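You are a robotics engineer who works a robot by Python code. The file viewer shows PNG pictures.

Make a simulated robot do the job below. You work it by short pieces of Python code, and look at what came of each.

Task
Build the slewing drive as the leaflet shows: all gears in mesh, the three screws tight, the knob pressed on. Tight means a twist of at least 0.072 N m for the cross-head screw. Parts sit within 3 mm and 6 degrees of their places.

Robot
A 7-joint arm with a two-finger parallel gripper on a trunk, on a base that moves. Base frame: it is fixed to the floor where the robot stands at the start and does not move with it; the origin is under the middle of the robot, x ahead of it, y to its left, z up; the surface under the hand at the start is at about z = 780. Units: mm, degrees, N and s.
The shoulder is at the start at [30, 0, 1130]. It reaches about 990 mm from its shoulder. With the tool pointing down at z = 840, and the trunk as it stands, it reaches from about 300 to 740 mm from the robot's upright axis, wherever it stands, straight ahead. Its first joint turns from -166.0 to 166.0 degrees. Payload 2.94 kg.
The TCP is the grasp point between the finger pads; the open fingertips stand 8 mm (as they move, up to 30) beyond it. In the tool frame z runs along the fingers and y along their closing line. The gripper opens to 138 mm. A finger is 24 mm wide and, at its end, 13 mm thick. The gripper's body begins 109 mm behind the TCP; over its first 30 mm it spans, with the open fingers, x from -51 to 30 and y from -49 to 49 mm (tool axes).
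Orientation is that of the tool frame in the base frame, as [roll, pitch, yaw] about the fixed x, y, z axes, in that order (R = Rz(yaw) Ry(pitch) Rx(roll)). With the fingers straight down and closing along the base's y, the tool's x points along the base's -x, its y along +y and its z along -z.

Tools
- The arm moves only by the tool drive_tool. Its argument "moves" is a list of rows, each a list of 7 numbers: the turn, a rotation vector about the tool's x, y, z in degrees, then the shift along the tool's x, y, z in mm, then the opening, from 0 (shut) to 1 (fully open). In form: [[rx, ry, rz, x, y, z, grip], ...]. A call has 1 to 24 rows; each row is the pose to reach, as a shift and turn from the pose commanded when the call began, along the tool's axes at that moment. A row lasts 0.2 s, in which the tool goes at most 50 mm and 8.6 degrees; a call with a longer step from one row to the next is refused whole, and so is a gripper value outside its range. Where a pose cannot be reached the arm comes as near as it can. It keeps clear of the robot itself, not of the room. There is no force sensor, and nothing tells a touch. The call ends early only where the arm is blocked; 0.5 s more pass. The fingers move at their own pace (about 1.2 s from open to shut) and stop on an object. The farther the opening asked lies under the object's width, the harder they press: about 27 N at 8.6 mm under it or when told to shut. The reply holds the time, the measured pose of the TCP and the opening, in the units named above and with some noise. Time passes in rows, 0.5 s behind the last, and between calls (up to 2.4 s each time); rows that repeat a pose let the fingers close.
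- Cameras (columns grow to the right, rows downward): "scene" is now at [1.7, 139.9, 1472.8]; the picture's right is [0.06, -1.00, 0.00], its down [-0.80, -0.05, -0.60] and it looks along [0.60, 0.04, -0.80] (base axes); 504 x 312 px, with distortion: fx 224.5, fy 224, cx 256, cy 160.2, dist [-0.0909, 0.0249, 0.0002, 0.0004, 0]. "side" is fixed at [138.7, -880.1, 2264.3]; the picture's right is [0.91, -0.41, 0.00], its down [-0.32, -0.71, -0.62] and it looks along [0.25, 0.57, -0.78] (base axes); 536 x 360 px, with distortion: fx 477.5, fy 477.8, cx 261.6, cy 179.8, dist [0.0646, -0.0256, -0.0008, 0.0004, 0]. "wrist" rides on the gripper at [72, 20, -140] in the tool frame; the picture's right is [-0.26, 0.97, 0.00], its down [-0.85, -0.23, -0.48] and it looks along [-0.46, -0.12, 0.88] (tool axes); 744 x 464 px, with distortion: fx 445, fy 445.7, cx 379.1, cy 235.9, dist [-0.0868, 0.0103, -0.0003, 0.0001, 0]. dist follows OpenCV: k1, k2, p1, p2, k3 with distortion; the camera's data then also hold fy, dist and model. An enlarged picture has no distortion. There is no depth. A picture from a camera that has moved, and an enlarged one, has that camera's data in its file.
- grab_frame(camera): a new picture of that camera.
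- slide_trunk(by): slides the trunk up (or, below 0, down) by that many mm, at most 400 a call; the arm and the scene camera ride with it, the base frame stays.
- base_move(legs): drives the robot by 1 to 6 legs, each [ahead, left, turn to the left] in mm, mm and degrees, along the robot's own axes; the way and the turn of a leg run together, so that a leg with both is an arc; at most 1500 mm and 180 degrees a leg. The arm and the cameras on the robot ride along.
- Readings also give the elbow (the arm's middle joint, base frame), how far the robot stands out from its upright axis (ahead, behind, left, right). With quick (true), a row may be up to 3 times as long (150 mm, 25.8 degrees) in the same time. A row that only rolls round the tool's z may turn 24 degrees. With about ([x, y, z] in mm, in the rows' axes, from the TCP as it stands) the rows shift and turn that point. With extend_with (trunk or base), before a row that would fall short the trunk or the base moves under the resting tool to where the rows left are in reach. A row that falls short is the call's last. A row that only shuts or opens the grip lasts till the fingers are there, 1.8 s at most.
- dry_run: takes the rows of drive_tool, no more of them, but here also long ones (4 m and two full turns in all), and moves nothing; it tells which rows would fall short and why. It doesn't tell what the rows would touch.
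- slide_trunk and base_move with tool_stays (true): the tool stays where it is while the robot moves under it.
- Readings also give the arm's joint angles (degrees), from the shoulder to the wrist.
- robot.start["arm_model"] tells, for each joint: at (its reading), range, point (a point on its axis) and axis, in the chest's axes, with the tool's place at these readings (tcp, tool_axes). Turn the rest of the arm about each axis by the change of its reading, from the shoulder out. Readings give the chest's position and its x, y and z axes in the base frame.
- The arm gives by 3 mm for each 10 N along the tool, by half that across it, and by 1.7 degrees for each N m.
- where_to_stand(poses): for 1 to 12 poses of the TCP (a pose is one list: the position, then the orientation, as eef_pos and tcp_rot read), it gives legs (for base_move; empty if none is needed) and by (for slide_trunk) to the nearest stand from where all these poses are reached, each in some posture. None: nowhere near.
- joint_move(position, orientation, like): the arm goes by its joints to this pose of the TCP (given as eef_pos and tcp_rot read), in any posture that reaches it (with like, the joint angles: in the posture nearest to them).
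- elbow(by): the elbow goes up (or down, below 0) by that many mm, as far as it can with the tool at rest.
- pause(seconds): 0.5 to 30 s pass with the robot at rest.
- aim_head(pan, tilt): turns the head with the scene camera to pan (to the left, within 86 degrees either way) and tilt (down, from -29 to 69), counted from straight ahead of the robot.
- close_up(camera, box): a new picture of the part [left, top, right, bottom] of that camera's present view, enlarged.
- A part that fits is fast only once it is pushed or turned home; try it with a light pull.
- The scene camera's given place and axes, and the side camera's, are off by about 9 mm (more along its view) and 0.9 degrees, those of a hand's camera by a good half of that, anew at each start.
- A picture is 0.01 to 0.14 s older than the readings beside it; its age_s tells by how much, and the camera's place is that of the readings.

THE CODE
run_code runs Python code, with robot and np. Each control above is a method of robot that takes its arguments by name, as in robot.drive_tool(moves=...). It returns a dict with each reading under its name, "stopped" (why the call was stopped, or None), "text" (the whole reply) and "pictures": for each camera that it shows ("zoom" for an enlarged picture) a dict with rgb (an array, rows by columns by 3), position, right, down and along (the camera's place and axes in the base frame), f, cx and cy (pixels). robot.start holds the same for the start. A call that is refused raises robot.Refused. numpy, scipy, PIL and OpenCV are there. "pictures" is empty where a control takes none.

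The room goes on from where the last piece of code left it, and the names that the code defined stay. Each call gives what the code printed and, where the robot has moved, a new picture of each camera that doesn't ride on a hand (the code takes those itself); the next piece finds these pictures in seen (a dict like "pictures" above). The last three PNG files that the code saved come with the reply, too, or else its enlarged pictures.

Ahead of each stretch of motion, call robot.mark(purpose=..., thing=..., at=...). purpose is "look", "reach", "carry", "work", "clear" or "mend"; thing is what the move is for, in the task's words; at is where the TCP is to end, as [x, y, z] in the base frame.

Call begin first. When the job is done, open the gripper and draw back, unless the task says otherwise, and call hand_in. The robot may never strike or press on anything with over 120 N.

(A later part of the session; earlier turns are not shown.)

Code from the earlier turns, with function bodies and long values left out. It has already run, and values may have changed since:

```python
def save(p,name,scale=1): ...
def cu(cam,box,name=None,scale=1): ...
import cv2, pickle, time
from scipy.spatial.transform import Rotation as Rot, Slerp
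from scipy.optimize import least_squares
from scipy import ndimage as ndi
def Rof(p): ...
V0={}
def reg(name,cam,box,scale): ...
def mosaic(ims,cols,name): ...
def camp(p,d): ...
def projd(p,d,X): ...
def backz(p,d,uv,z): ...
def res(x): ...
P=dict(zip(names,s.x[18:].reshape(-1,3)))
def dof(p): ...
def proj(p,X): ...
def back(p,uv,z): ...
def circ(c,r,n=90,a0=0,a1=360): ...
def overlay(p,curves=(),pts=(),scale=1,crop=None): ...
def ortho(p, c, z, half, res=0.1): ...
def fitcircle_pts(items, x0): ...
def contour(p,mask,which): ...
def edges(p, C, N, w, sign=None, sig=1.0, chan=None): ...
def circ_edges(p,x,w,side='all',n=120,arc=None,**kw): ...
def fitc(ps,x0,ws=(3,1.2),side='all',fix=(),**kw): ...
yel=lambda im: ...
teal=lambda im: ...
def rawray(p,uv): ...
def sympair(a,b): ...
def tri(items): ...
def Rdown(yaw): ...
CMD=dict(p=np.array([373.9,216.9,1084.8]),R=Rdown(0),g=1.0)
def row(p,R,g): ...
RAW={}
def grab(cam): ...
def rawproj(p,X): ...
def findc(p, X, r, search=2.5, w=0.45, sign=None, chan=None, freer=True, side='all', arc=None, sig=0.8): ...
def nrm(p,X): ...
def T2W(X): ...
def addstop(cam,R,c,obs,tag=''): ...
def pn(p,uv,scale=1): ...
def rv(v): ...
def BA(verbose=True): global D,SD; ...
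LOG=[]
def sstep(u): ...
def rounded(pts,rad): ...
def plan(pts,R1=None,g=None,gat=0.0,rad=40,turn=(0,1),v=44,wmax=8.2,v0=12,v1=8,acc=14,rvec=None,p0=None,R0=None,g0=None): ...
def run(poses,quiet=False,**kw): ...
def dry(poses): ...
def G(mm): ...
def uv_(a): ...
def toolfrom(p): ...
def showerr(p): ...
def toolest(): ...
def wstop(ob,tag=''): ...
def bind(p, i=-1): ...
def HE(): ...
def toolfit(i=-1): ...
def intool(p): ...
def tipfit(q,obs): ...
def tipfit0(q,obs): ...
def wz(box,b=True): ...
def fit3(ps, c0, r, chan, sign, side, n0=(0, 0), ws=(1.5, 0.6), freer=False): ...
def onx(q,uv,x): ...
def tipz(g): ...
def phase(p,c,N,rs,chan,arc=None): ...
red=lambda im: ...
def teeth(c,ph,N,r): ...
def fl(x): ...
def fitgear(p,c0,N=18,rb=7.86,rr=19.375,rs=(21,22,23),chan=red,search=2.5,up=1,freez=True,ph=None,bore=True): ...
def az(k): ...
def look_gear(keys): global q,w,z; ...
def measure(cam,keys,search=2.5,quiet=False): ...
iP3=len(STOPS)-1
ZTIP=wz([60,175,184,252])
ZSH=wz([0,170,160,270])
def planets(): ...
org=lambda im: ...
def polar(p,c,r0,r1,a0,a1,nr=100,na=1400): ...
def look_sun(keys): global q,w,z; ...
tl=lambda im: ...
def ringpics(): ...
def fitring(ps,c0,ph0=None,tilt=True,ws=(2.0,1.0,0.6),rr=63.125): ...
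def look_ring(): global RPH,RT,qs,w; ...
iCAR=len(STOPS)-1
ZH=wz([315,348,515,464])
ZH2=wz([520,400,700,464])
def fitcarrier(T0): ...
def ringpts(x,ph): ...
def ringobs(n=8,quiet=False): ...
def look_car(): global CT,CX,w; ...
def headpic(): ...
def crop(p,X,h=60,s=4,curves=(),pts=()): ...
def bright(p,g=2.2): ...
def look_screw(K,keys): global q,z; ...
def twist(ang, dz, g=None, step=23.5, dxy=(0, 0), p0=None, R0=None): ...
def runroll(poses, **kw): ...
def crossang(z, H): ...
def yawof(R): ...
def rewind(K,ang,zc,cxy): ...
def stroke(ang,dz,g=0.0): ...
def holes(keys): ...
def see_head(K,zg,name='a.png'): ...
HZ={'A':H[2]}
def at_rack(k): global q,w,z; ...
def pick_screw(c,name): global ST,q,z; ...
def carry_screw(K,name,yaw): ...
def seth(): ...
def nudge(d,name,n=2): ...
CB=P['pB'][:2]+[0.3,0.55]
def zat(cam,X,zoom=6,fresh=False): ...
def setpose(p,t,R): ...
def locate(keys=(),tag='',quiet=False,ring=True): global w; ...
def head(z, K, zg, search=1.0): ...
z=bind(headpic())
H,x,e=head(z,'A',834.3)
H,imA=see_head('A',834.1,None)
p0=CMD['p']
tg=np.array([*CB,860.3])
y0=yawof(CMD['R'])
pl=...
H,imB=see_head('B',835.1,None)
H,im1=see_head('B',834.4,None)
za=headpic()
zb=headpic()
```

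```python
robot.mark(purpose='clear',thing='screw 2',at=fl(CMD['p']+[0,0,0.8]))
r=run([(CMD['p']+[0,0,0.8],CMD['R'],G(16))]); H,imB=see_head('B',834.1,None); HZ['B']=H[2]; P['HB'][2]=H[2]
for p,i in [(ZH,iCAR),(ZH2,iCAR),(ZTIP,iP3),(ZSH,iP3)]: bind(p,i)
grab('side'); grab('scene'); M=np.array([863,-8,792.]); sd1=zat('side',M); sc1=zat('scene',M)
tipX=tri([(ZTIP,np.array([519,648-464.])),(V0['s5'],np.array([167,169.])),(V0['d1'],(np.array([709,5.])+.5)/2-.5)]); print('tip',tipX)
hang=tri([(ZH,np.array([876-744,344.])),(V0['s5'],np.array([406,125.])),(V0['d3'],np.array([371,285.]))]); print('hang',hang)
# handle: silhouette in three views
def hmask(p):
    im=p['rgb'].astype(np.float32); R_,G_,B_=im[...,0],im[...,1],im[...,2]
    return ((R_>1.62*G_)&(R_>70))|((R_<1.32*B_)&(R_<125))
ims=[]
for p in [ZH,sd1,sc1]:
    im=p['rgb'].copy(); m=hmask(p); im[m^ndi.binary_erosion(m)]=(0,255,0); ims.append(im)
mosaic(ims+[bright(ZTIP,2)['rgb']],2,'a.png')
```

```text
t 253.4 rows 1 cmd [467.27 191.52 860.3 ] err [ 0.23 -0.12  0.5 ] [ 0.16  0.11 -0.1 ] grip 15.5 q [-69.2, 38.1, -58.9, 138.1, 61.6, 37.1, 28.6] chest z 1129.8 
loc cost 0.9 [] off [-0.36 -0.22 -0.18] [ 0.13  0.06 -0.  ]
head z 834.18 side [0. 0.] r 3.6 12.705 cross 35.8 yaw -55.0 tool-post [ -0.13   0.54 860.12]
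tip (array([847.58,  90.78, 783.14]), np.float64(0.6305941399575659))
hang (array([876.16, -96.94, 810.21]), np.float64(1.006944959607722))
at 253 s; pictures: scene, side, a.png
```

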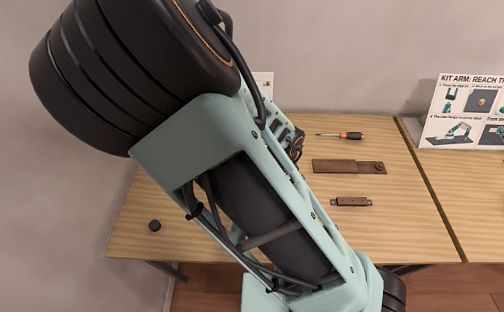

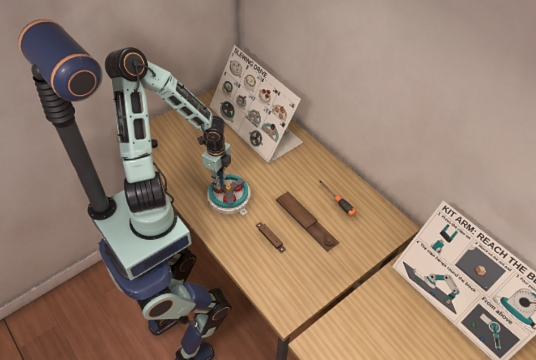

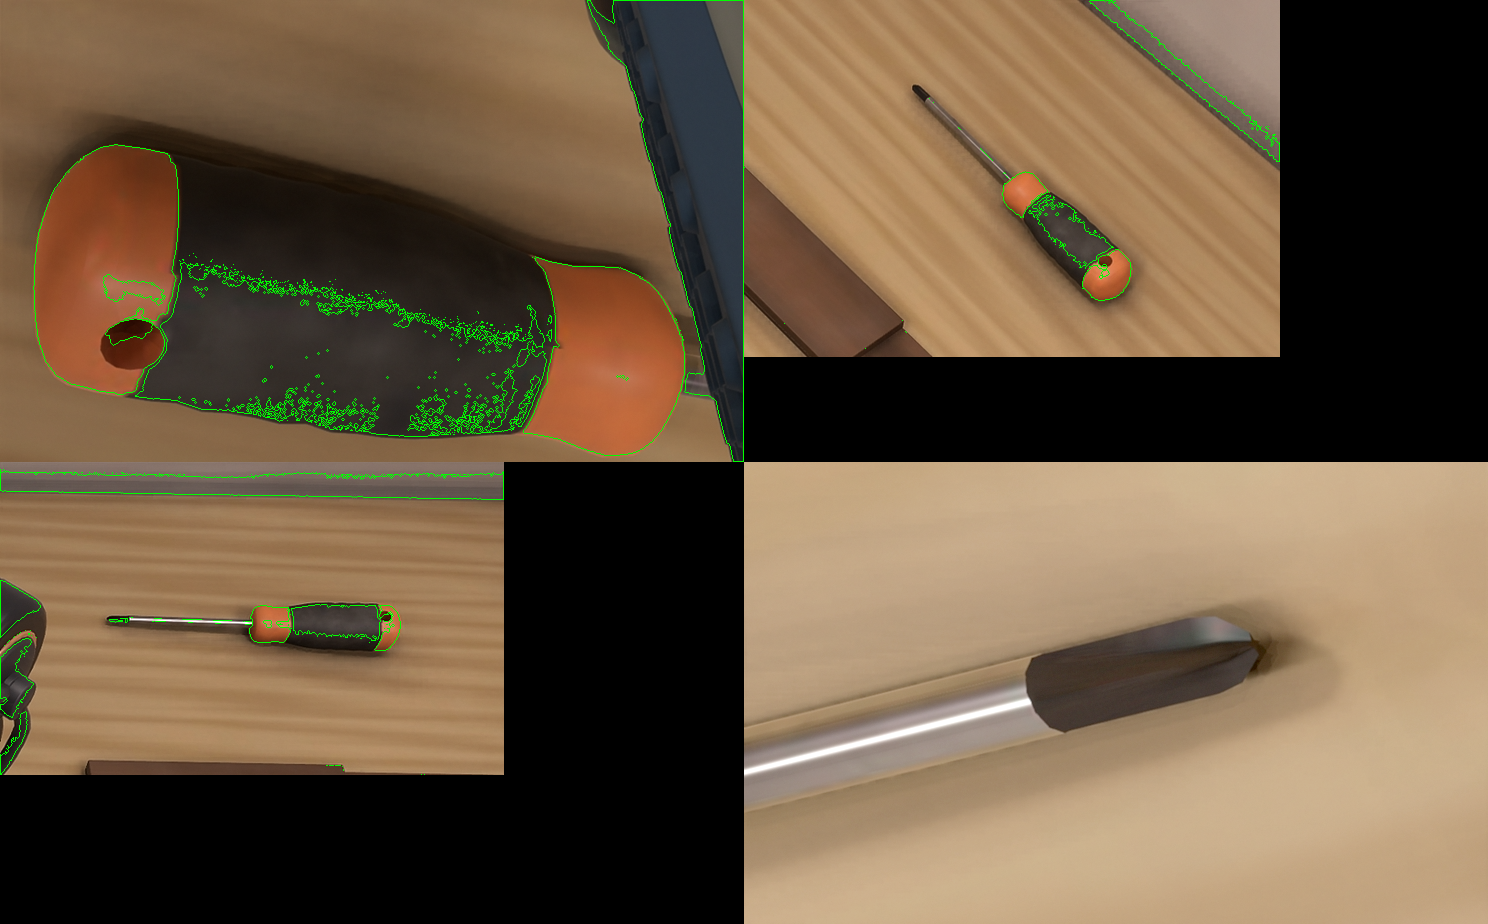

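```python
def ray(p,uv):
    c,R=camp(p,dof(p)); d=R@np.r_[(np.array(uv,float)-[p['cx'],p['cy']])/p['f'],1]; return c,d/np.linalg.norm(d)
pairs=[(ZH,(165,152),(135,395)),(ZH,(630,270),(610,455)),(ZH,(534,256),(520,431)),(sd1,(373,249),(339,283)),(sd1,(290,174),(262,206)),(sc1,(381,141),(375,189)),(sc1,(262,143),(262,180)),(ZSH,None,None)][:-1]
def sdist(A,d,p,uv):
    c,u=ray(p,uv); n=np.cross(d,u); n/=np.linalg.norm(n); s=np.linalg.lstsq(np.c_[d,-u],c-A,rcond=None)[0][0]; return (c-A)@n,s
def f(x):
    A=x[:3]; d=np.array([np.cos(x[3])*np.cos(x[4]),np.sin(x[3])*np.cos(x[4]),np.sin(x[4])]); o=list((A-tipX[0])/0.5)
    for p,a,b in pairs: o.append((sdist(A,d,p,a)[0]+sdist(A,d,p,b)[0])/2/(0.25 if p is ZH else 0.5))
    return o
s=least_squares(f,[*tipX[0],np.radians(-81),0.07]); TIP=s.x[:3]; x=s.x; DB=np.array([np.cos(x[3])*np.cos(x[4]),np.sin(x[3])*np.cos(x[4]),np.sin(x[4])])
print(TIP,np.degrees(x[3:]),s.fun)
for p,a,b in pairs: print(np.round([sdist(TIP,DB,p,a),sdist(TIP,DB,p,b)],1).tolist())
for uv in [(200,409),(300,422),(400,436),(480,435),(560,442)]: print('profile',np.round(sdist(TIP,DB,ZH,uv),1))
print('ends',sdist(TIP,DB,sc1,(400,166)),sdist(TIP,DB,sc1,(250,161)),sdist(TIP,DB,ZH,(35,275)),sdist(TIP,DB,ZH,(685,365)))
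print('shaft r',sdist(TIP,DB,ZTIP,(286,195)),sdist(TIP,DB,ZTIP,(320,270)))
AM=robot.start['arm_model']; AP=np.array(AM['point']); AX=np.array(AM['axis']); AX/=np.linalg.norm(AX,axis=1)[:,None]; Q0=np.array(AM['at']); QR=np.array(AM['range'])
def fk(q):
    R=np.eye(3); t=np.zeros(3); pts=[]
    for i in range(7):
        Ri=rv(AX[i]*(q[i]-Q0[i])); pts.append(R@AP[i]+t); t=t+R@(AP[i]-Ri@AP[i]); R=R@Ri
    return R@np.array(AM['tcp'])+t,R@np.array(AM['tool_axes']).T,np.array(pts)
print(fk(r['joint angles'])[0],Rot.from_euler('z',-12.72,degrees=True).apply(np.array(r['eef_pos'])-r['chest position']))
save(overlay(ZH,[[TIP+DB*s_ for s_ in range(100,210,5)]]),'a.png')
```

```text
[847.44  90.75 783.07] [-79.49   2.84] [-0.27 -0.06 -0.14 -0.1   0.24 -0.33  0.42 -1.03  0.29  0.38]
[[-17.1, 187.8], [17.1, 185.6]]
[[-13.7, 107.0], [13.8, 108.1]]
[[-12.9, 124.2], [12.7, 123.7]]
[[15.2, 183.4], [-14.8, 183.4]]
[[13.1, 106.8], [-14.1, 108.7]]
[[17.4, 193.1], [-17.1, 191.9]]
[[13.5, 110.1], [-13.2, 112.1]]
profile [ 17.4 175.5]
profile [ 16.8 159.7]
profile [ 16.3 143.5]
profile [ 14.3 130.4]
profile [ 13.3 116.8]
ends (np.float64(-0.0600950501139883), np.float64(207.9629976825973)) (np.float64(0.3155177007459324), np.float64(102.68885613427531)) (np.float64(3.588317086427775), np.float64(203.7291109267596)) (np.float64(-1.1120411546755389), np.float64(95.52774891063368))
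shaft r (np.float64(-3.3897538417468125), np.float64(17.699512625854045)) (np.float64(2.6614507603178965), np.float64(17.346641671617025))
[ 334.12   93.67 -269.24] [ 334.61   94.44 -269.  ]
at 253 s; pictures: a.png
```

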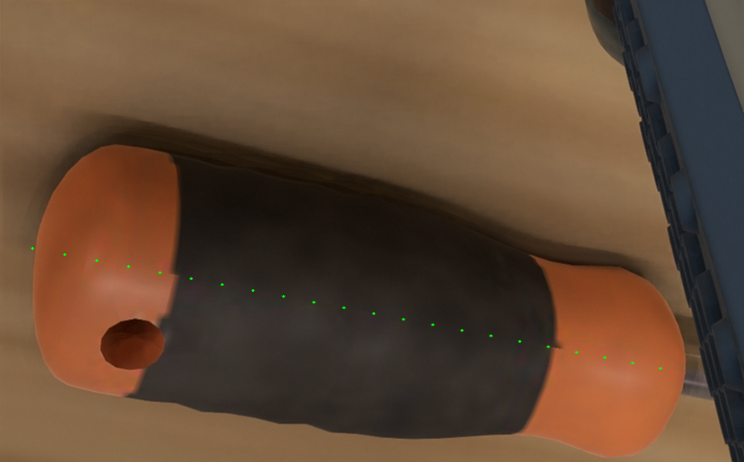

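```python
im=ZH['rgb'].astype(np.float32); m=(im[...,0]>1.62*im[...,1])&(im[...,0]>70); pts=[]
for v in range(156,394,8):
    u=np.where(m[v,:230])[0].max(); pts.append((u+.5,v))
pts2=[]
for v in range(262,430,8):
    u=480+np.where(m[v,480:])[0].min(); pts2.append((u-.5,v))
e1=np.cross([0,0,1],DB); e1/=np.linalg.norm(e1); e2=np.cross(DB,e1)
def sect(p,pts,s_):
    out=[]
    for uv in pts:
        c,u=ray(p,uv); X=c+u*((TIP+DB*s_-c)@DB)/(u@DB); out.append(((X-TIP-DB*s_)@e1,X[2]))
    return np.array(out)
import matplotlib; matplotlib.use('Agg')
```

```text
Traceback (most recent call last):
  File "code100", line 14, in <module>
    import matplotlib; matplotlib.use('Agg')
    ^^^^^^^^^^^^^^^^^
ModuleNotFoundError: No module named 'matplotlib'
at 253 s; pictures: none, as the robot has not moved
```

```python
cv=np.full((500,1000,3),255,np.uint8)
for k,(pp_,ss) in enumerate([(pts,(183,185,187)),(pts2,(122,124,126))]):
    cv2.circle(cv,(250+500*k,250),170,(200,200,200),1); cv2.circle(cv,(250+500*k,250),130,(200,200,200),1); cv2.line(cv,(500*k,400),(500*k+500,400),(0,0,0),1)
    for s_,col in zip(ss,[(255,0,0),(0,150,0),(0,0,255)]):
        for a,b in sect(ZH,pp_,s_): cv2.circle(cv,(int(250+500*k+10*a),int(250-10*(b-795))),2,col,-1)
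X=TIP+DB*160
mosaic([cv,np.hstack([crop(sd1,X,62,4),crop(sc1,X,62,4)])],1,'a.png'); print(e1)
```

```text
[ 0.98  0.18 -0.  ]
at 253 s; pictures: a.png
```

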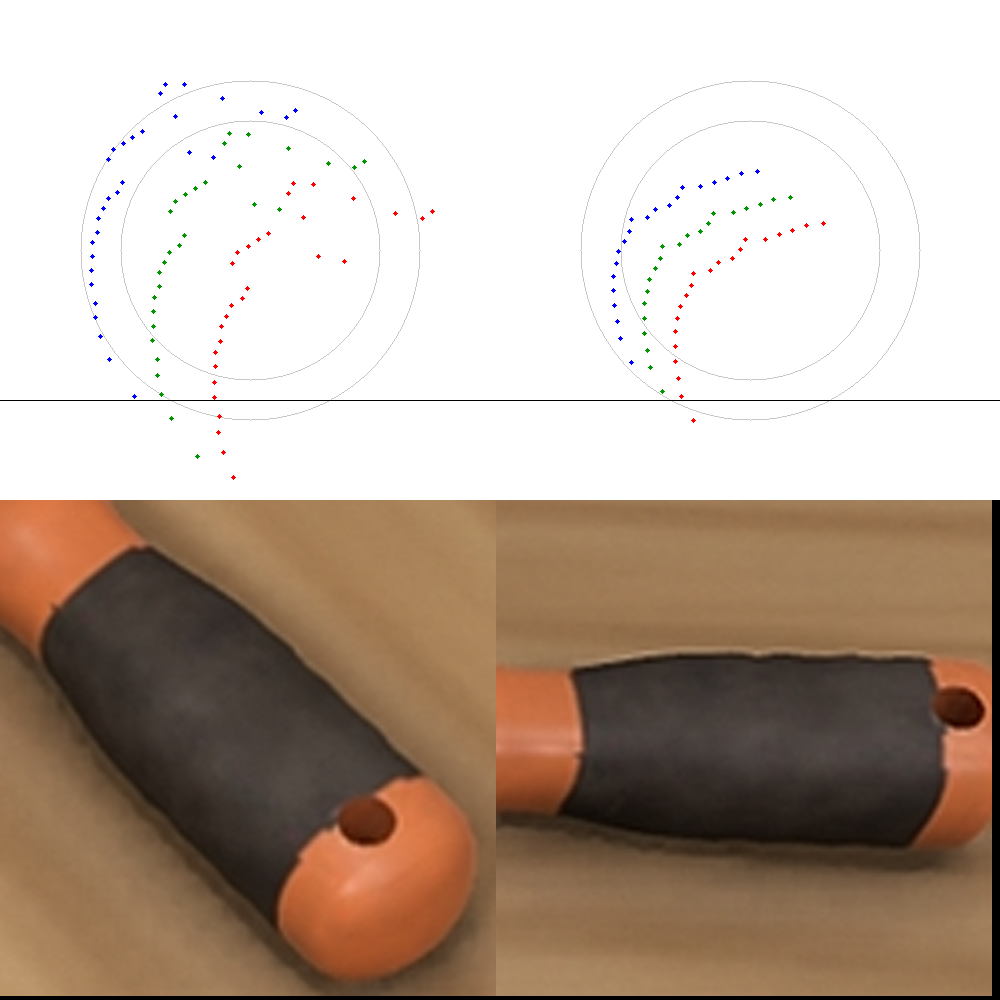

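```python
DBv=np.array([np.cos(np.radians(-79.5)),np.sin(np.radians(-79.5)),np.tan(np.radians(3.6))]); DBv/=np.linalg.norm(DBv)
TIP0=np.array([847.5,90.8,783.1]); SG=160; GP=TIP0+SG*DBv+[1.3,0.25,0]; print(GP)
def Rtool(d,e2,th):
    c,s=np.cos(np.radians(th)),np.sin(np.radians(th)); z_=c*d-s*e2; x_=-s*d-c*e2; return Rot.from_matrix(np.c_[x_,np.cross(z_,x_),z_])
d0=-DBv; e20=np.array([0,0,1.])-d0*d0[2]; e20/=np.linalg.norm(e20)
ZG=20.0
def pickpose(th,up=0): R=Rtool(d0,e20,th); return GP-R.apply([0,0,ZG])+[0,0,up],R
def tightpose(K,phi,th,up=0):
    R=Rtool(np.array([0,0,-1.]),uv_(phi),th); return np.array([*P['p'+K][:2],831+SG+up])-R.apply([0,0,ZG]),R
def dryp(poses,shift):
    return robot.dry_run(moves=[[float(x) for x in row(p_-shift,R_,0.3)] for p_,R_ in poses])['text']
T_=uv_(102.7)
for th in (55,65):
  for sh in (0,-100,-170):
    S=sh*T_; base=[(CMD['p']+[0,0,60]+S,CMD['R']),(np.array([650,50,950])+S,Rdown(30)),pickpose(th,100),pickpose(th)]
    print(th,sh,'pick:',dryp(base,S)[:110])
    seq=base[:2]+[(np.array([700,0,1000])+S*0.5,Rdown(100))]+[tightpose('C',113,th,40)]+[tightpose('C',113-a,th) for a in (0,15,30,45,60,75)]
    print('    C:',dryp(seq,S)[:130])
    seq=base[:2]+[(np.array([700,0,1000])+S*0.5,Rdown(100))]+[tightpose('A',117,th,40)]+[tightpose('A',117-a,th) for a in (0,15,30,45,60,75)]
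    print('    A:',dryp(seq,S)[:130])
save(np.zeros((8,8,3),np.uint8),'a.png')
```

```text
[877.9  -65.96 793.15]
55 0 pick: would fall short: row 3, 4 (row 3: the arm is stretched; short by 31.0 mm and 9.0 degrees; no clear posture re
    C: every row is in reach
    A: every row is in reach
55 -100 pick: every row is in reach
    C: every row is in reach
    A: every row is in reach
55 -170 pick: every row is in reach
    C: every row is in reach
    A: would fall short: row 9, 10 (row 9: joint 6 at its end (1 is at the shoulder); short by 4.0 mm and 12.0 degrees; the last pose is 
65 0 pick: would fall short: row 3, 4 (row 3: the arm is stretched; short by 18.0 mm and 5.0 degrees; no clear posture re
    C: every row is in reach
    A: every row is in reach
65 -100 pick: every row is in reach
    C: every row is in reach
    A: would fall short: row 9, 10 (row 9: joint 6 at its end (1 is at the shoulder); short by 3.0 mm and 11.0 degrees; no clear posture 
65 -170 pick: every row is in reach
    C: would fall short: row 9, 10 (row 9: joint 6 at its end (1 is at the shoulder); short by 4.0 mm and 13.0 degrees; the last pose is 
    A: would fall short: row 8, 9, 10 (row 8: joint 6 at its end (1 is at the shoulder); short by 4.0 mm and 13.0 degrees; no clear postu
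at 253 s; pictures: scene, side, a.png
```

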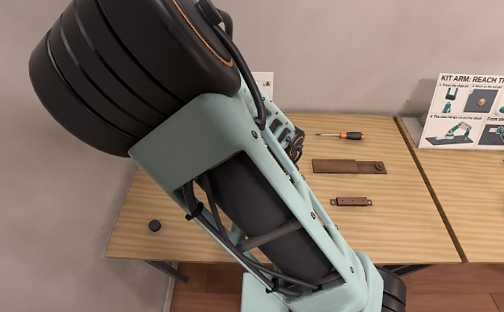

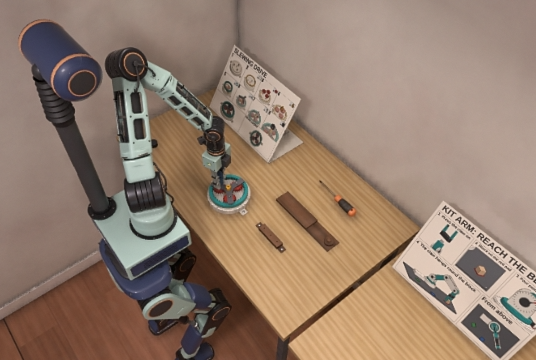

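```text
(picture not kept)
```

```python
N_=uv_(12.7); TH=55
S=-140*T_+10*N_
pp,Rp=pickpose(TH); print('wrist dist',np.linalg.norm(pp-Rp.apply([0,0,272])-(np.array([162.3,26.4,1130])+30*N_+S)))
base=[(CMD['p']+[0,0,60]+S,CMD['R']),(np.array([650,50,950])+S,Rdown(30)),pickpose(TH,100),pickpose(TH)]
print('pick:',dryp(base,S)[:110])
for K,ph_ in [('C',113),('A',117),('B',126)]:
    seq=base[:2]+[(np.array([700,0,1000])+S*0.5,Rdown(100))]+[tightpose(K,ph_+40,TH,40),tightpose(K,ph_+20,TH,40)]+[tightpose(K,ph_-a,TH) for a in (0,15,30,45,60,75)]
    print(K,dryp(seq,S)[:130])
print('knob',dryp(base[:2]+[(np.array([305,538,880.]),Rdown(50)),(np.array([305,538,812.]),Rdown(50))],S))
save(np.zeros((8,8,3),np.uint8),'a.png')
```

```text
wrist dist 688.7279466949781
pick: every row is in reach
C would fall short: row 4, 5, 6, 7, 8, 9, 10, 11 (row 4: joint 4 at its end (1 is at the shoulder); short by 155.0 mm and 143.0 degr
A would fall short: row 4, 5, 6, 7, 8, 9, 10, 11 (row 4: joint 4 at its end (1 is at the shoulder); short by 138.0 mm and 127.0 degr
B would fall short: row 4, 5, 6, 7, 8, 9, 10, 11 (row 4: joint 4 at its end (1 is at the shoulder); short by 169.0 mm and 128.0 degr
knob every row is in reach
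at 253 s; pictures: scene, side, a.png
```

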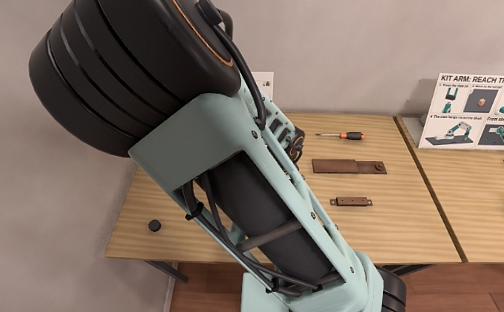

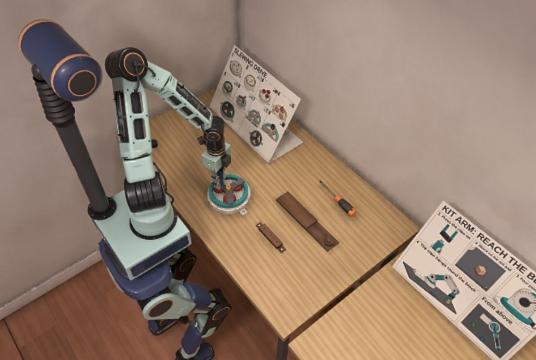

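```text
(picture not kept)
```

```python
for K,ph_ in [('C',113),('A',117),('B',126)]:
    seq=base+[pickpose(TH,120),(np.array([700,0,1000]),Rdown(100))]+[tightpose(K,105,TH,40)]+[tightpose(K,a,TH) for a in (115,125,135,145,155,165)]
    print(K,'up',dryp(seq,S)[:140])
    seq=base+[pickpose(TH,120),(np.array([700,0,1000]),Rdown(100))]+[tightpose(K,ph_,TH,40)]+[tightpose(K,ph_-a,TH) for a in (0,15,30,45,60,75)]
    print(K,'down',dryp(seq,S)[:140])
save(np.zeros((8,8,3),np.uint8),'a.png')
```

```text
C up would fall short: row 9, 10, 11, 12, 13 (row 9: the arm would meet the robot's body; short by 1.0 mm and 107.0 degrees; another posture of t
C down every row is in reach
A up would fall short: row 9, 10, 11, 12, 13 (row 9: the arm would meet the robot's body; short by 1.0 mm and 92.0 degrees; another posture of th
A down would fall short: row 13 (row 13: joint 6 at its end (1 is at the shoulder); short by 3.0 mm and 8.0 degrees; the last pose is in reach with
B up would fall short: row 9, 10, 11, 12, 13 (row 9: the arm would meet the robot's body; short by 1.0 mm and 154.0 degrees; another posture of t
B down would fall short: row 7, 8, 9, 10, 11, 12, 13 (row 7: joint 4 at its end (1 is at the shoulder); short by 174.0 mm and 176.0 degrees; anothe
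at 253 s; pictures: scene, side, a.png
```

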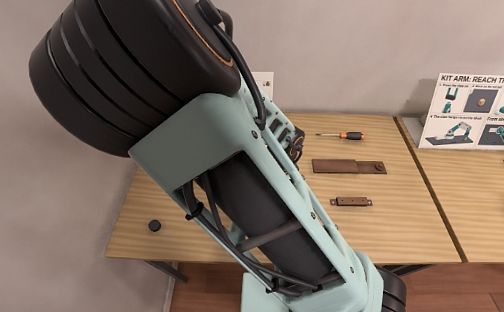

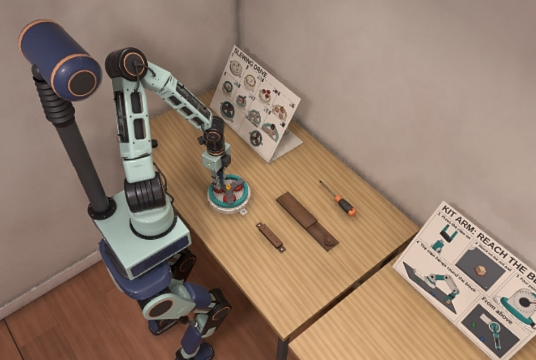

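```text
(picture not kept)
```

```python
CH0=np.array([162.3,26.4,1130.0]); RCH=Rot.from_euler('z',12.72,degrees=True)
def ik(p_,R_,S,q0,fix3=None):
    pt=RCH.inv().apply(p_-CH0-S); Rt=(RCH.inv()*R_).as_matrix()
    def f(q):
        t,R,_=fk(q); o=np.r_[t-pt,np.degrees(Rot.from_matrix(Rt.T@R).as_rotvec())*3]
        return np.r_[o,(q[2]-fix3)*1.0] if fix3 is not None else np.r_[o,1e-3*(q-q0)]
    s=least_squares(f,q0); return s.x,np.abs(s.fun[:6]).max()
for S_ in (-140*T_+10*N_,-90*T_+20*N_):
  print('stand',S_)
  for phi in (70,100,126,150):
    for q3 in (-40,0,40):
        q,e=ik(*tightpose('B',phi,TH),S_,np.array([-45,10,q3,120,-90,80,-90.]),q3); print(phi,q.round(0),round(e,1))
print(ik(*pickpose(TH),-140*T_+10*N_,np.array([20,70,0,40,0,70,-100.]),0))
```

```text
stand [  40.53 -134.38    0.  ]
70 [-68.  57. -40.  74.   9. 109. -31.] 0.0
70 [-46.  51.   0.  74. -10. 109. -10.] 0.0
70 [-23.  57.  40.  74. -28. 116.  10.] 0.0
100 [-83.  51. -40.  87.  -5.  94. -43.] 0.0
100 [-57.  44.  -0.  87. -25.  99. -22.] 0.0
100 [-31.  52.  40.  87. -42. 110.  -4.] 0.0
126 [-96.  43. -40. 103. -18.  77. -47.] 0.0
126 [-66.  36.  -0. 103. -37.  86. -29.] 0.0
126 [-36.  43.  40. 103. -52. 101. -14.] 0.0
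150 [-107.   34.  -40.  120.  -34.   61.  -45.] 0.0
150 [-73.  27.  -0. 120. -50.  73. -30.] 0.0
150 [-40.  34.  40. 120. -62.  88. -20.] 0.0
stand [ 39.3 -83.4   0. ]
70 [-69.  52. -40.  86.   6. 102. -32.] 0.0
70 [-43.  45.   0.  86. -12. 103. -11.] 0.0
70 [-17.  52.  40.  86. -28. 110.   9.] 0.0
100 [-84.  46. -40.  98.  -8.  87. -41.] 0.0
100 [-55.  38.   0.  98. -26.  93. -21.] 0.0
100 [-26.  46.  40.  98. -41. 105.  -4.] 0.0
126 [-97.  37. -40. 114. -22.  72. -43.] 0.0
126 [-65.  31.   0. 114. -38.  82. -26.] 0.0
126 [-33.  37.  40. 114. -51.  95. -12.] 0.0
150 [-108.   28.  -40.  130.  -40.   59.  -39.] 0.0
150 [-73.  22.   0. 130. -52.  70. -27.] 0.0
150 [-37.  28.  40. 130. -61.  83. -18.] 0.0
(array([  22.34,   77.04,   -0.  ,   41.15,   30.29,   75.81, -121.39]), np.float64(3.865352482534945e-12))
at 253 s; pictures: none, as the robot has not moved
```

```python
pp,Rp=pickpose(TH,75); mid=pp-S; p0=CMD['p']
w_=np.degrees((CMD['R'].inv()*Rp).as_rotvec()); print(w_,np.linalg.norm(w_))
pl=plan([[*p0[:2],935],mid+[-40,0,40],mid],Rp,G(56),gat=0.25,rad=40,turn=(0.07,0.97),v=44,wmax=8.4,v1=8); print(len(pl),dry(pl))
robot.mark(purpose='reach',thing='screwdriver',at=fl(pp))
r=run(pl); rb=r
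r=robot.base_move(legs=[[10,-140,0]]); RAW.clear(); print(r['text'])
```

```text
[ -42.26   -9.17 -150.33] 156.4274345502091
23 every row is in reach
t 258.9 rows 23 cmd [839.27  58.17 885.22] err [-1.07 -0.17 -1.22] [-0.16 -0.2   0.2 ] grip 55.7 q [14.0, 70.3, -22.6, 45.0, 50.2, 84.7, -125.7] chest z 1128.8 
t: 260.9
eef_pos: [878.7, -76.2, 884.5]
tcp_rot: [-179.8, 31.3, -79.2]
grip_width: 55.7
joint angles: [14.0, 70.4, -22.6, 44.8, 50.2, 84.8, -125.6]
elbow: [582.7, -121.8, 1219.9]
trunk travel left (down, up): [-348.0, 105.0]
robot x, y, heading: [201.8, -107.9, 12.7]
stands out: [716.0, 283.0, 283.0, 320.0]
chest position: [202.4, -107.5, 1127.7]
chest axes: [[0.9754, 0.2204, -0.0001], [-0.2204, 0.9754, -0.0001], [0.0001, 0.0001, 1.0]]
head pan, tilt: [3.4, 53.0]
at 261 s; pictures: scene, side
```

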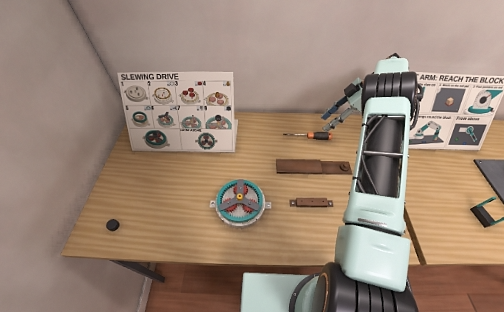

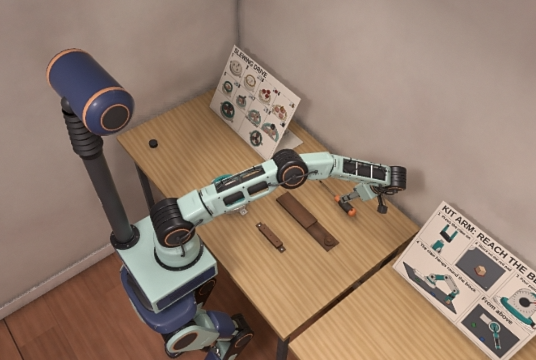

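```python
CMD['p']=CMD['p']+np.array([40.15,-133.9,0]); CH0=np.array([202.4,-107.5,1130.])
e=np.array(r['eef_pos'])-CMD['p']; er=np.degrees((Rot.from_euler('xyz',r['tcp_rot'],degrees=True)*CMD['R'].inv()).as_rotvec()); LOG.append((CMD['p'].copy(),CMD['R'],e,er,r['grip_width'],r['joint angles'],r['t'])); print(e,er)
w=grab('wrist'); showerr(w); t,R=toolest(); setpose(w,t,R)
zt=zat('wrist',TIP0,6); zh=zat('wrist',TIP0+DBv*150,2.6)
axis=[TIP0+DBv*s_ for s_ in range(0,210,10)]
mosaic([w,overlay(zh,[axis]),overlay(bright(zt,1.6),[axis])],2,'a.png')
```

```text
[-0.72 -0.47 -0.72] [-0.07 -0.19  0.2 ]
pic-cmd [-1.5  -0.72 -2.27] [-0.04 -0.24  0.21]
at 261 s; pictures: a.png
```

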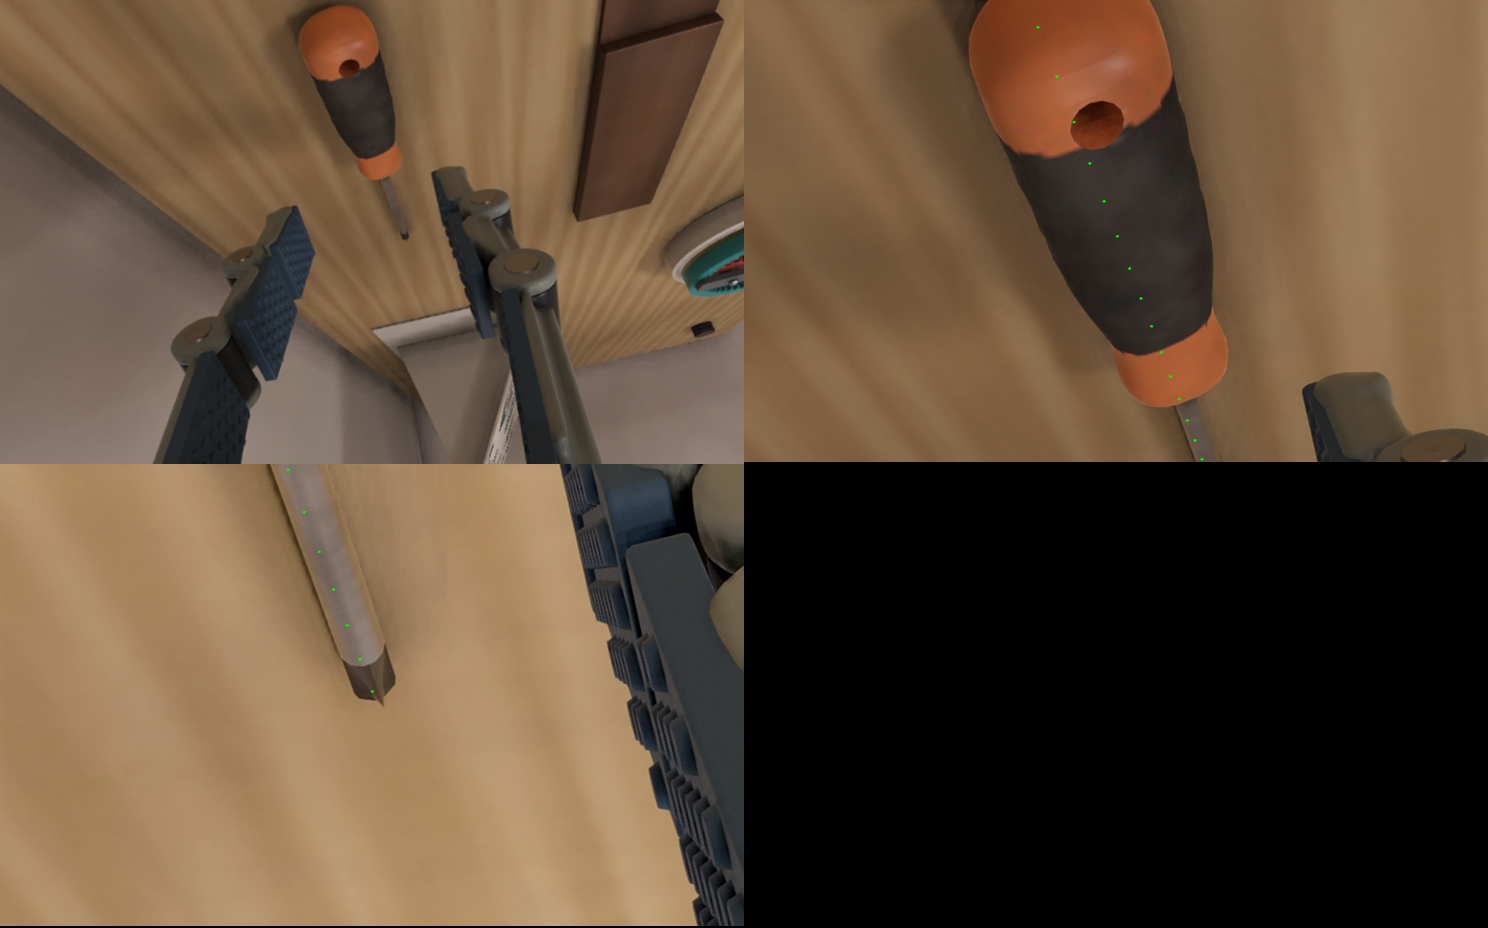

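```python
pairs2=pairs+[(zh,(226,55),(428,66)),(zh,(306,250),(469,232)),(zh,(373,362),(484,352)),(zt,(268,2),(318,2)),(zt,(342,195),(386,184))]
def f(x):
    A=x[:3]; d=np.array([np.cos(x[3])*np.cos(x[4]),np.sin(x[3])*np.cos(x[4]),np.sin(x[4])]); o=list((A-tipX[0])/0.5)+[x[5]/0.5,x[6]/0.5]
    for p,a,b in pairs2: o.append(((sdist(A,d,p,a)[0]+sdist(A,d,p,b)[0])/2+(x[5] if (p is zh or p is zt) else x[6] if p is ZH else 0))/(0.3 if p['cam']=='wrist' else 0.6))
    return o
s=least_squares(f,[*tipX[0],np.radians(-80),0.06,0,0]); x=s.x; TIP0=x[:3]; DBv=np.array([np.cos(x[3])*np.cos(x[4]),np.sin(x[3])*np.cos(x[4]),np.sin(x[4])])
print(TIP0,np.degrees(x[3:5]),x[5:],s.fun.round(1),TIP0+160*DBv)
for p,a,b in pairs2[-5:]: print(np.round([sdist(TIP0,DBv,p,a),sdist(TIP0,DBv,p,b)],1).tolist())
GP=TIP0+SG*DBv; GP[2]=max(GP[2],794.5); d0=-DBv; e20=np.array([0,0,1.])-d0*d0[2]; e20/=np.linalg.norm(e20)
ZG=21.0; pp,Rp=pickpose(TH)
print('lowest finger corner',min((pp+Rp.apply([sx*12,0,30.2]))[2] for sx in (1,-1)),'camera',pp+Rp.apply([92,25,-125]))
```

```text
[847.6   90.79 783.18] [-80.51   3.85] [0.37 0.47] [ 0.   0.   0.1  0.7  0.9 -0.6  0.3 -0.3  1.9 -0.1  0.1  0.1 -0.8  0.3 -0.7  1.9 -1.1] [873.93 -66.66 793.93]
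[[14.9, 201.4], [-16.1, 186.3]]
[[15.8, 155.1], [-16.4, 144.7]]
[[12.1, 113.9], [-13.2, 103.8]]
[[2.9, 62.8], [-2.5, 59.3]]
[[2.3, 11.8], [-3.7, 10.9]]
lowest finger corner 780.4194400770879 camera [ 874.72 -222.93  871.87]
at 261 s; pictures: none, as the robot has not moved
```

```python
ZG=23.0; pp,Rp=pickpose(TH); tg=pp+[0.9,0.5,1.3]
robot.mark(purpose='reach',thing='screwdriver',at=fl(tg))
r=run(plan([tg+[0,0,35],tg],Rp,rad=15,turn=(0,0.5),v=22,v1=3,acc=8))
w=grab('wrist'); showerr(w); t,R=toolest(); setpose(w,t,R); print(t-pp)
zt=zat('wrist',TIP0,6); zh=zat('wrist',GP,2.6); axis=[TIP0+DBv*s_ for s_ in range(0,210,10)]
grab('scene'); grab('side')
mosaic([overlay(zh,[axis]),overlay(bright(zt,1.6),[axis]),overlay(zat('scene',GP),scale=1.4),overlay(zat('side',GP),scale=1.3)],2,'a.png')
```

```text
t 262.4 rows 6 cmd [876.79 -77.9  815.48] err [-0.59 -0.4  -0.28] [ 0.18 -0.14  0.4 ] grip 55.7 q [15.1, 76.4, -20.5, 44.1, 50.4, 79.6, -127.7] chest z 1127.7 
pic-cmd [ 1.06 -1.29 -1.1 ] [ 0.13 -0.2   0.45]
[ 1.13 -0.35  0.61]
at 262 s; pictures: scene, side, a.png
```

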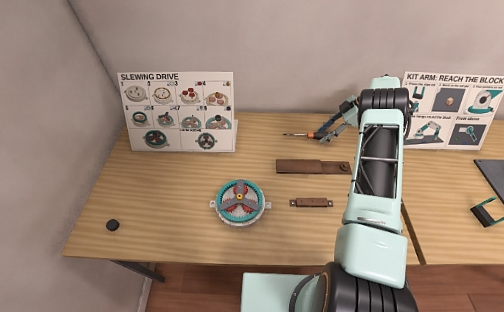

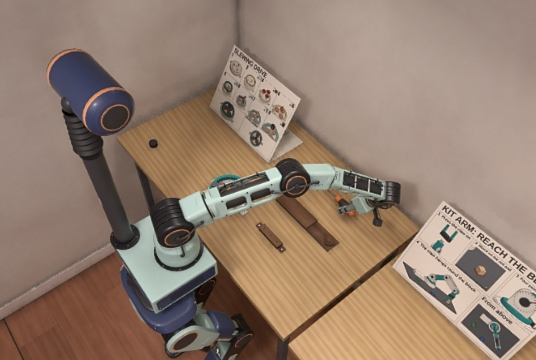

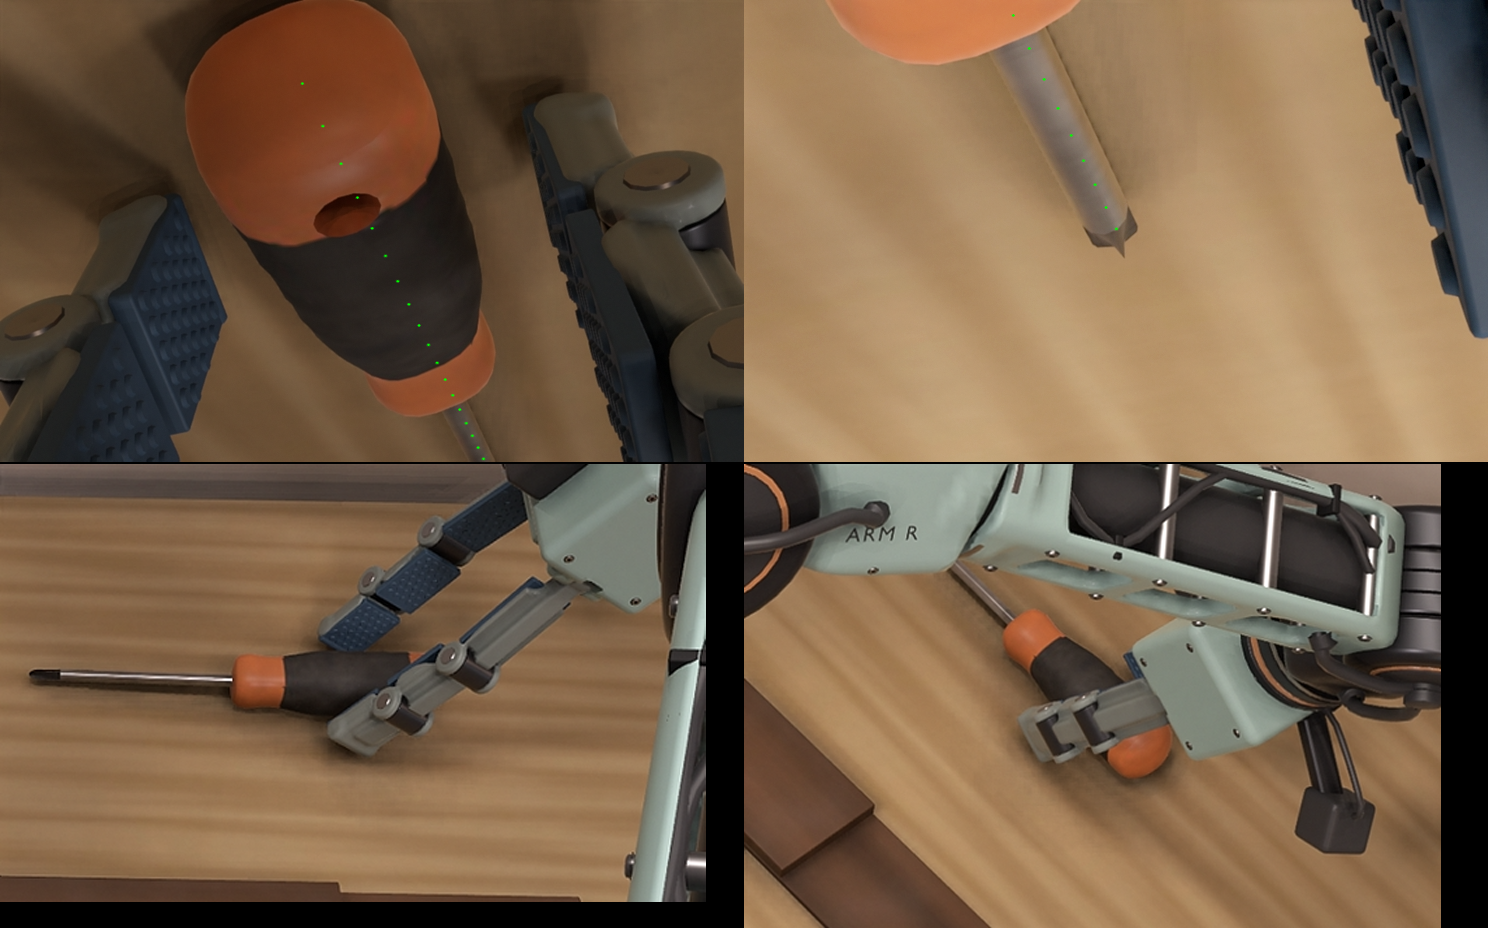

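```python
qh=intool(zh); qt=intool(zt); A_=R.inv().apply(TIP0-t); d_=R.inv().apply(DBv); print('tip in tool',A_,'axis',d_)
for p,a,b in [(qh,(187,115),(440,130)),(qh,(245,245),(465,205)),(qh,(310,327),(483,275)),(qh,(370,385),(494,345)),(qt,(252,55),(302,30)),(qt,(342,228),(384,206))]:
    u,v=sdist(A_,d_,p,a),sdist(A_,d_,p,b); X=A_+d_*(u[1]+v[1])/2; print(np.round([u,v],1).tolist(),'centre off',round((u[0]+v[0])/2,2),'y of model',round(X[1],2))
print(sdist(A_,d_,qh,proj(qh,A_+d_*160+[0,1,0])))
```

```text
tip in tool [-130.66   -0.11  116.34] axis [ 0.82  0.01 -0.58]
[[14.4, 206.9], [-14.9, 180.2]] centre off -0.27 y of model 1.28
[[17.8, 177.0], [-15.1, 157.9]] centre off 1.35 y of model 1.09
[[17.0, 144.6], [-14.5, 131.9]] centre off 1.26 y of model 0.88
[[13.9, 109.3], [-12.2, 99.0]] centre off 0.84 y of model 0.64
[[3.2, 72.5], [-2.3, 72.6]] centre off 0.46 y of model 0.41
[[3.3, 6.1], [-2.5, 6.6]] centre off 0.38 y of model -0.06
(np.float64(-0.9710158430490669), np.float64(159.60344163186193))
at 262 s; pictures: none, as the robot has not moved
```

```python
robot.mark(purpose='reach',thing='screwdriver',at=fl(CMD['p']))
r=run([(CMD['p'],CMD['R'],G(16))])
w=grab('wrist'); showerr(w); t1,R1=toolest(); setpose(w,t1,R1); print(R1.inv().apply(TIP0-t1))
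def tippic():
    z=cu('wrist',[360,285,484,362]); z['cam']='wrist'; return z
zt2=tippic(); PICK=(CMD['p'].copy(),CMD['R'])
grab('scene'); 
mosaic([w,bright(zt2,1.6),overlay(zat('scene',GP),scale=1.4)],2,'a.png'); print(proj(intool(zt2),A_))
```

```text
t 263.2 rows 1 cmd [876.79 -77.9  815.48] err [-0.49 -0.3  -0.18] [ 0.19 -0.23  0.35] grip 33.6 q [15.1, 76.4, -20.5, 44.1, 50.5, 79.5, -127.7] chest z 1127.7 
pic-cmd [ 1.2  -1.19 -1.  ] [ 0.13 -0.22  0.44]
[-130.54    0.15  116.38]
[365.97 213.13]
at 263 s; pictures: scene, side, a.png
```

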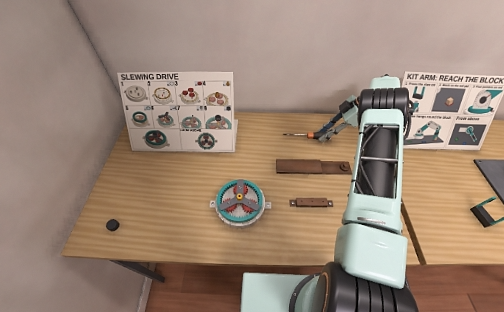

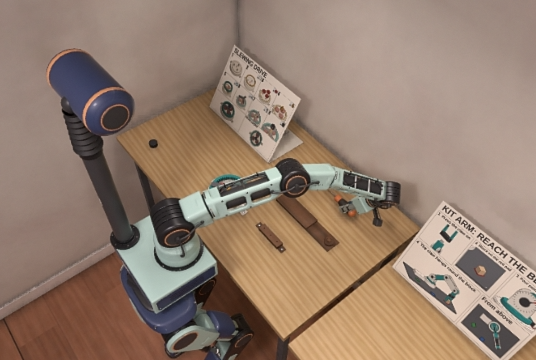

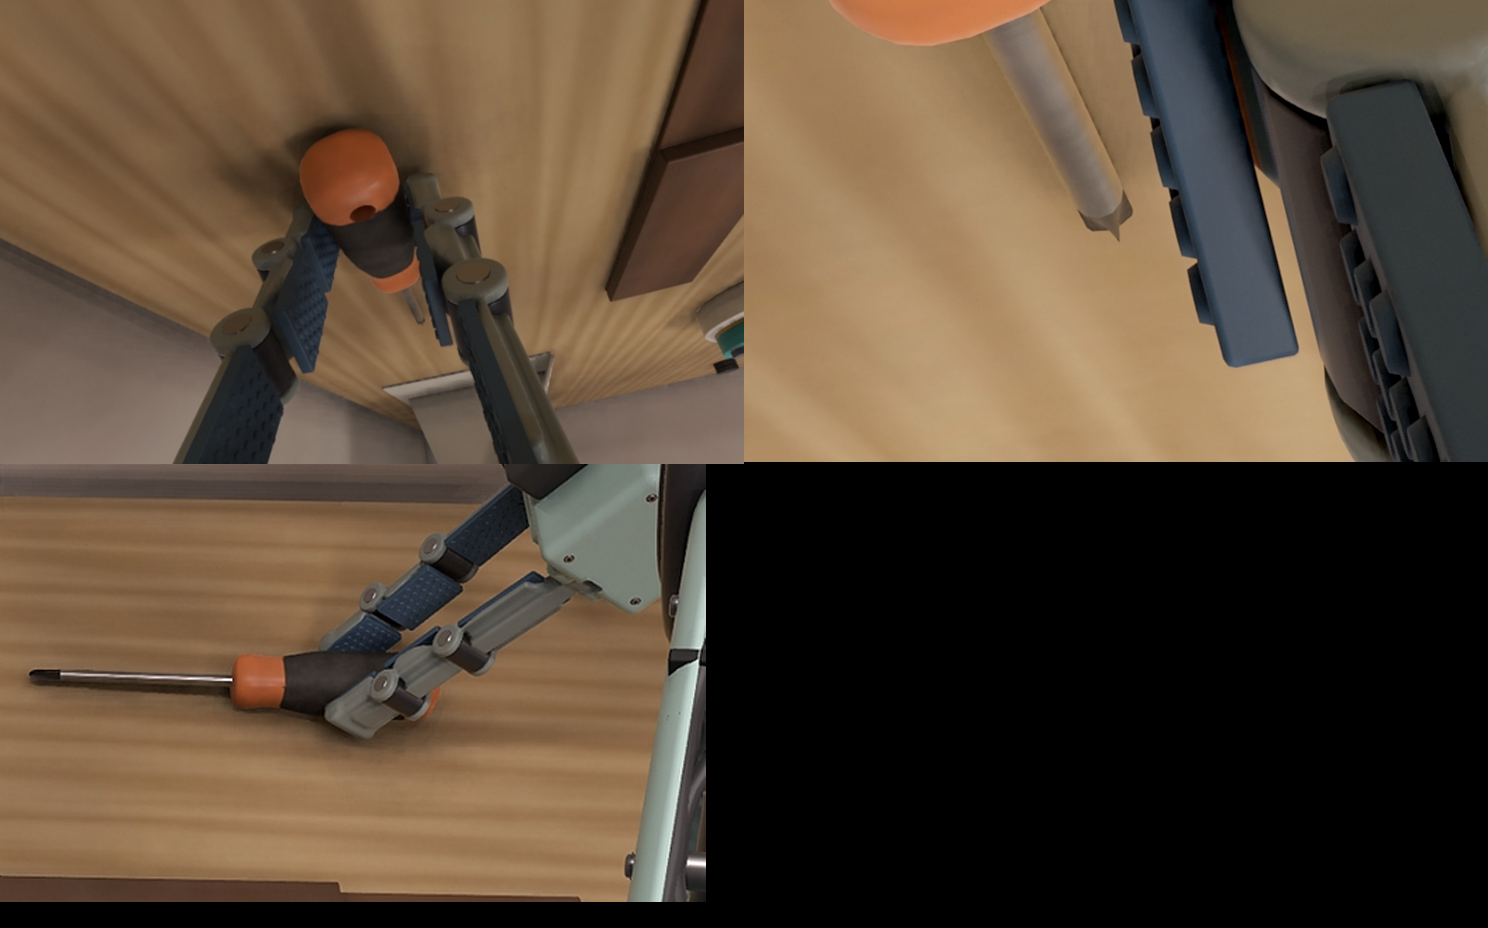

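```python
AT=np.array([-130.6,-0.4,116.4]); dT=-d_/np.linalg.norm(d_); dT[1]=0.0; dT/=np.linalg.norm(dT)
def drvR(phi,dT_=None):
    dT_=dT if dT_ is None else dT_
    e2T=np.cross([0,1,0],dT_); e2T/=np.linalg.norm(e2T); e2T*=np.sign(-e2T[2])   # from the shaft toward the wrist
    A=np.c_[dT_,e2T,np.cross(dT_,e2T)]; d=np.array([0,0,-1.]); B=np.c_[d,uv_(phi),np.cross(d,uv_(phi))]; return Rot.from_matrix(B@A.T)
def drvpose(X,phi): R=drvR(phi); return np.asarray(X,float)-R.apply(AT),R
tg,R1=drvpose([*P['pC'][:2],834+14],113); print(tg,(R1*tightpose('C',113,55)[1].inv()).magnitude())
p0=CMD['p']
pl=plan([p0+[0,0,110],[*(0.25*p0[:2]+0.75*tg[:2]),tg[2]+50],tg+[0,0,45],tg],R1,rad=[70,60,35],turn=(0.12,0.82),v=42,v0=8,v1=3,acc=10); print(len(pl),dry(pl))
for q_ in pl: print(q_[0].round(0),(q_[0]+q_[1].apply(AT)).round(0),end=' | ')
save(np.zeros((8,8,3),np.uint8),'a.png')
```

```text
[ 474.77  146.1  1021.79] 0.002209005200016923
21 every row is in reach
[877. -78. 824.] [849.  92. 792.] | [877. -78. 842.] [849.  92. 810.] | [876. -78. 869.] [848.  92. 837.] | [868. -73. 903.] [840.  95. 865.] | [847. -61. 935.] [818. 102. 879.] | [817. -45. 955.] [787. 110. 877.] | [787. -28. 969.] [759. 114. 871.] | [760. -13. 982.] [733. 115. 866.] | [734.   2. 995.] [709. 113. 862.] | [ 707.   16. 1008.] [687. 109. 860.] | [ 681.   31. 1020.] [665. 103. 862.] | [ 654.   46. 1034.] [643.  97. 867.] | [ 624.   63. 1048.] [619.  91. 875.] | [ 591.   81. 1061.] [592.  87. 886.] | [ 557.  100. 1068.] [563.  88. 894.] | [ 524.  118. 1069.] [533. 100. 895.] | [ 498.  133. 1067.] [506. 115. 894.] | [ 480.  143. 1055.] [488. 125. 881.] | [ 475.  146. 1038.] [483. 128. 865.] | [ 475.  146. 1027.] [483. 128. 853.] | [ 475.  146. 1022.] [483. 128. 848.] |
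at 263 s; pictures: scene, side, a.png
```

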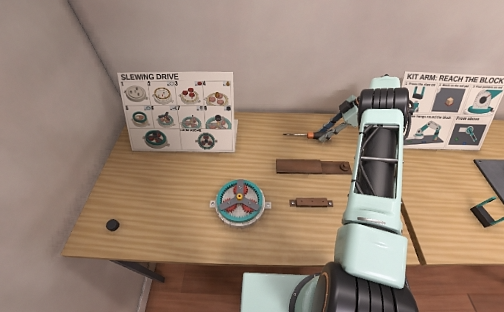

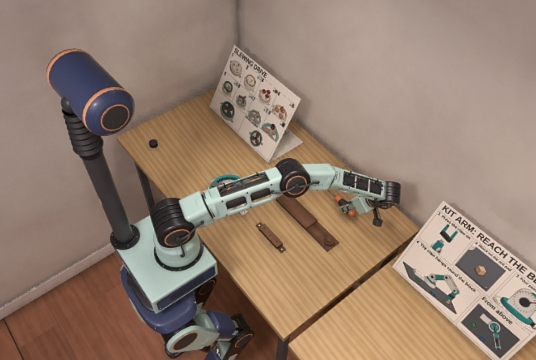

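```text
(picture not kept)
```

```python
robot.mark(purpose='carry',thing='screwdriver',at=fl(tg))
r=run(pl)
w=grab('wrist'); showerr(w); zt3=tippic(); grab('scene'); grab('side'); X=np.array([*P['pC'][:2],842])
mosaic([w,bright(zt3,1.6),overlay(zat('scene',X),scale=1.4),overlay(zat('side',X),scale=1.3)],2,'a.png')
```

```text
t 267.8 rows 21 cmd [ 474.77  146.1  1021.79] err [-2.07 -1.5  -2.49] [ 0.04 -0.17  0.45] grip 33.6 q [-101.6, 48.3, -58.9, 106.9, -5.4, 77.2, -56.8] chest z 1127.7 
pic-cmd [-3.16 -2.42 -2.17] [-0.04 -0.13  0.33]
at 268 s; pictures: scene, side, a.png
```

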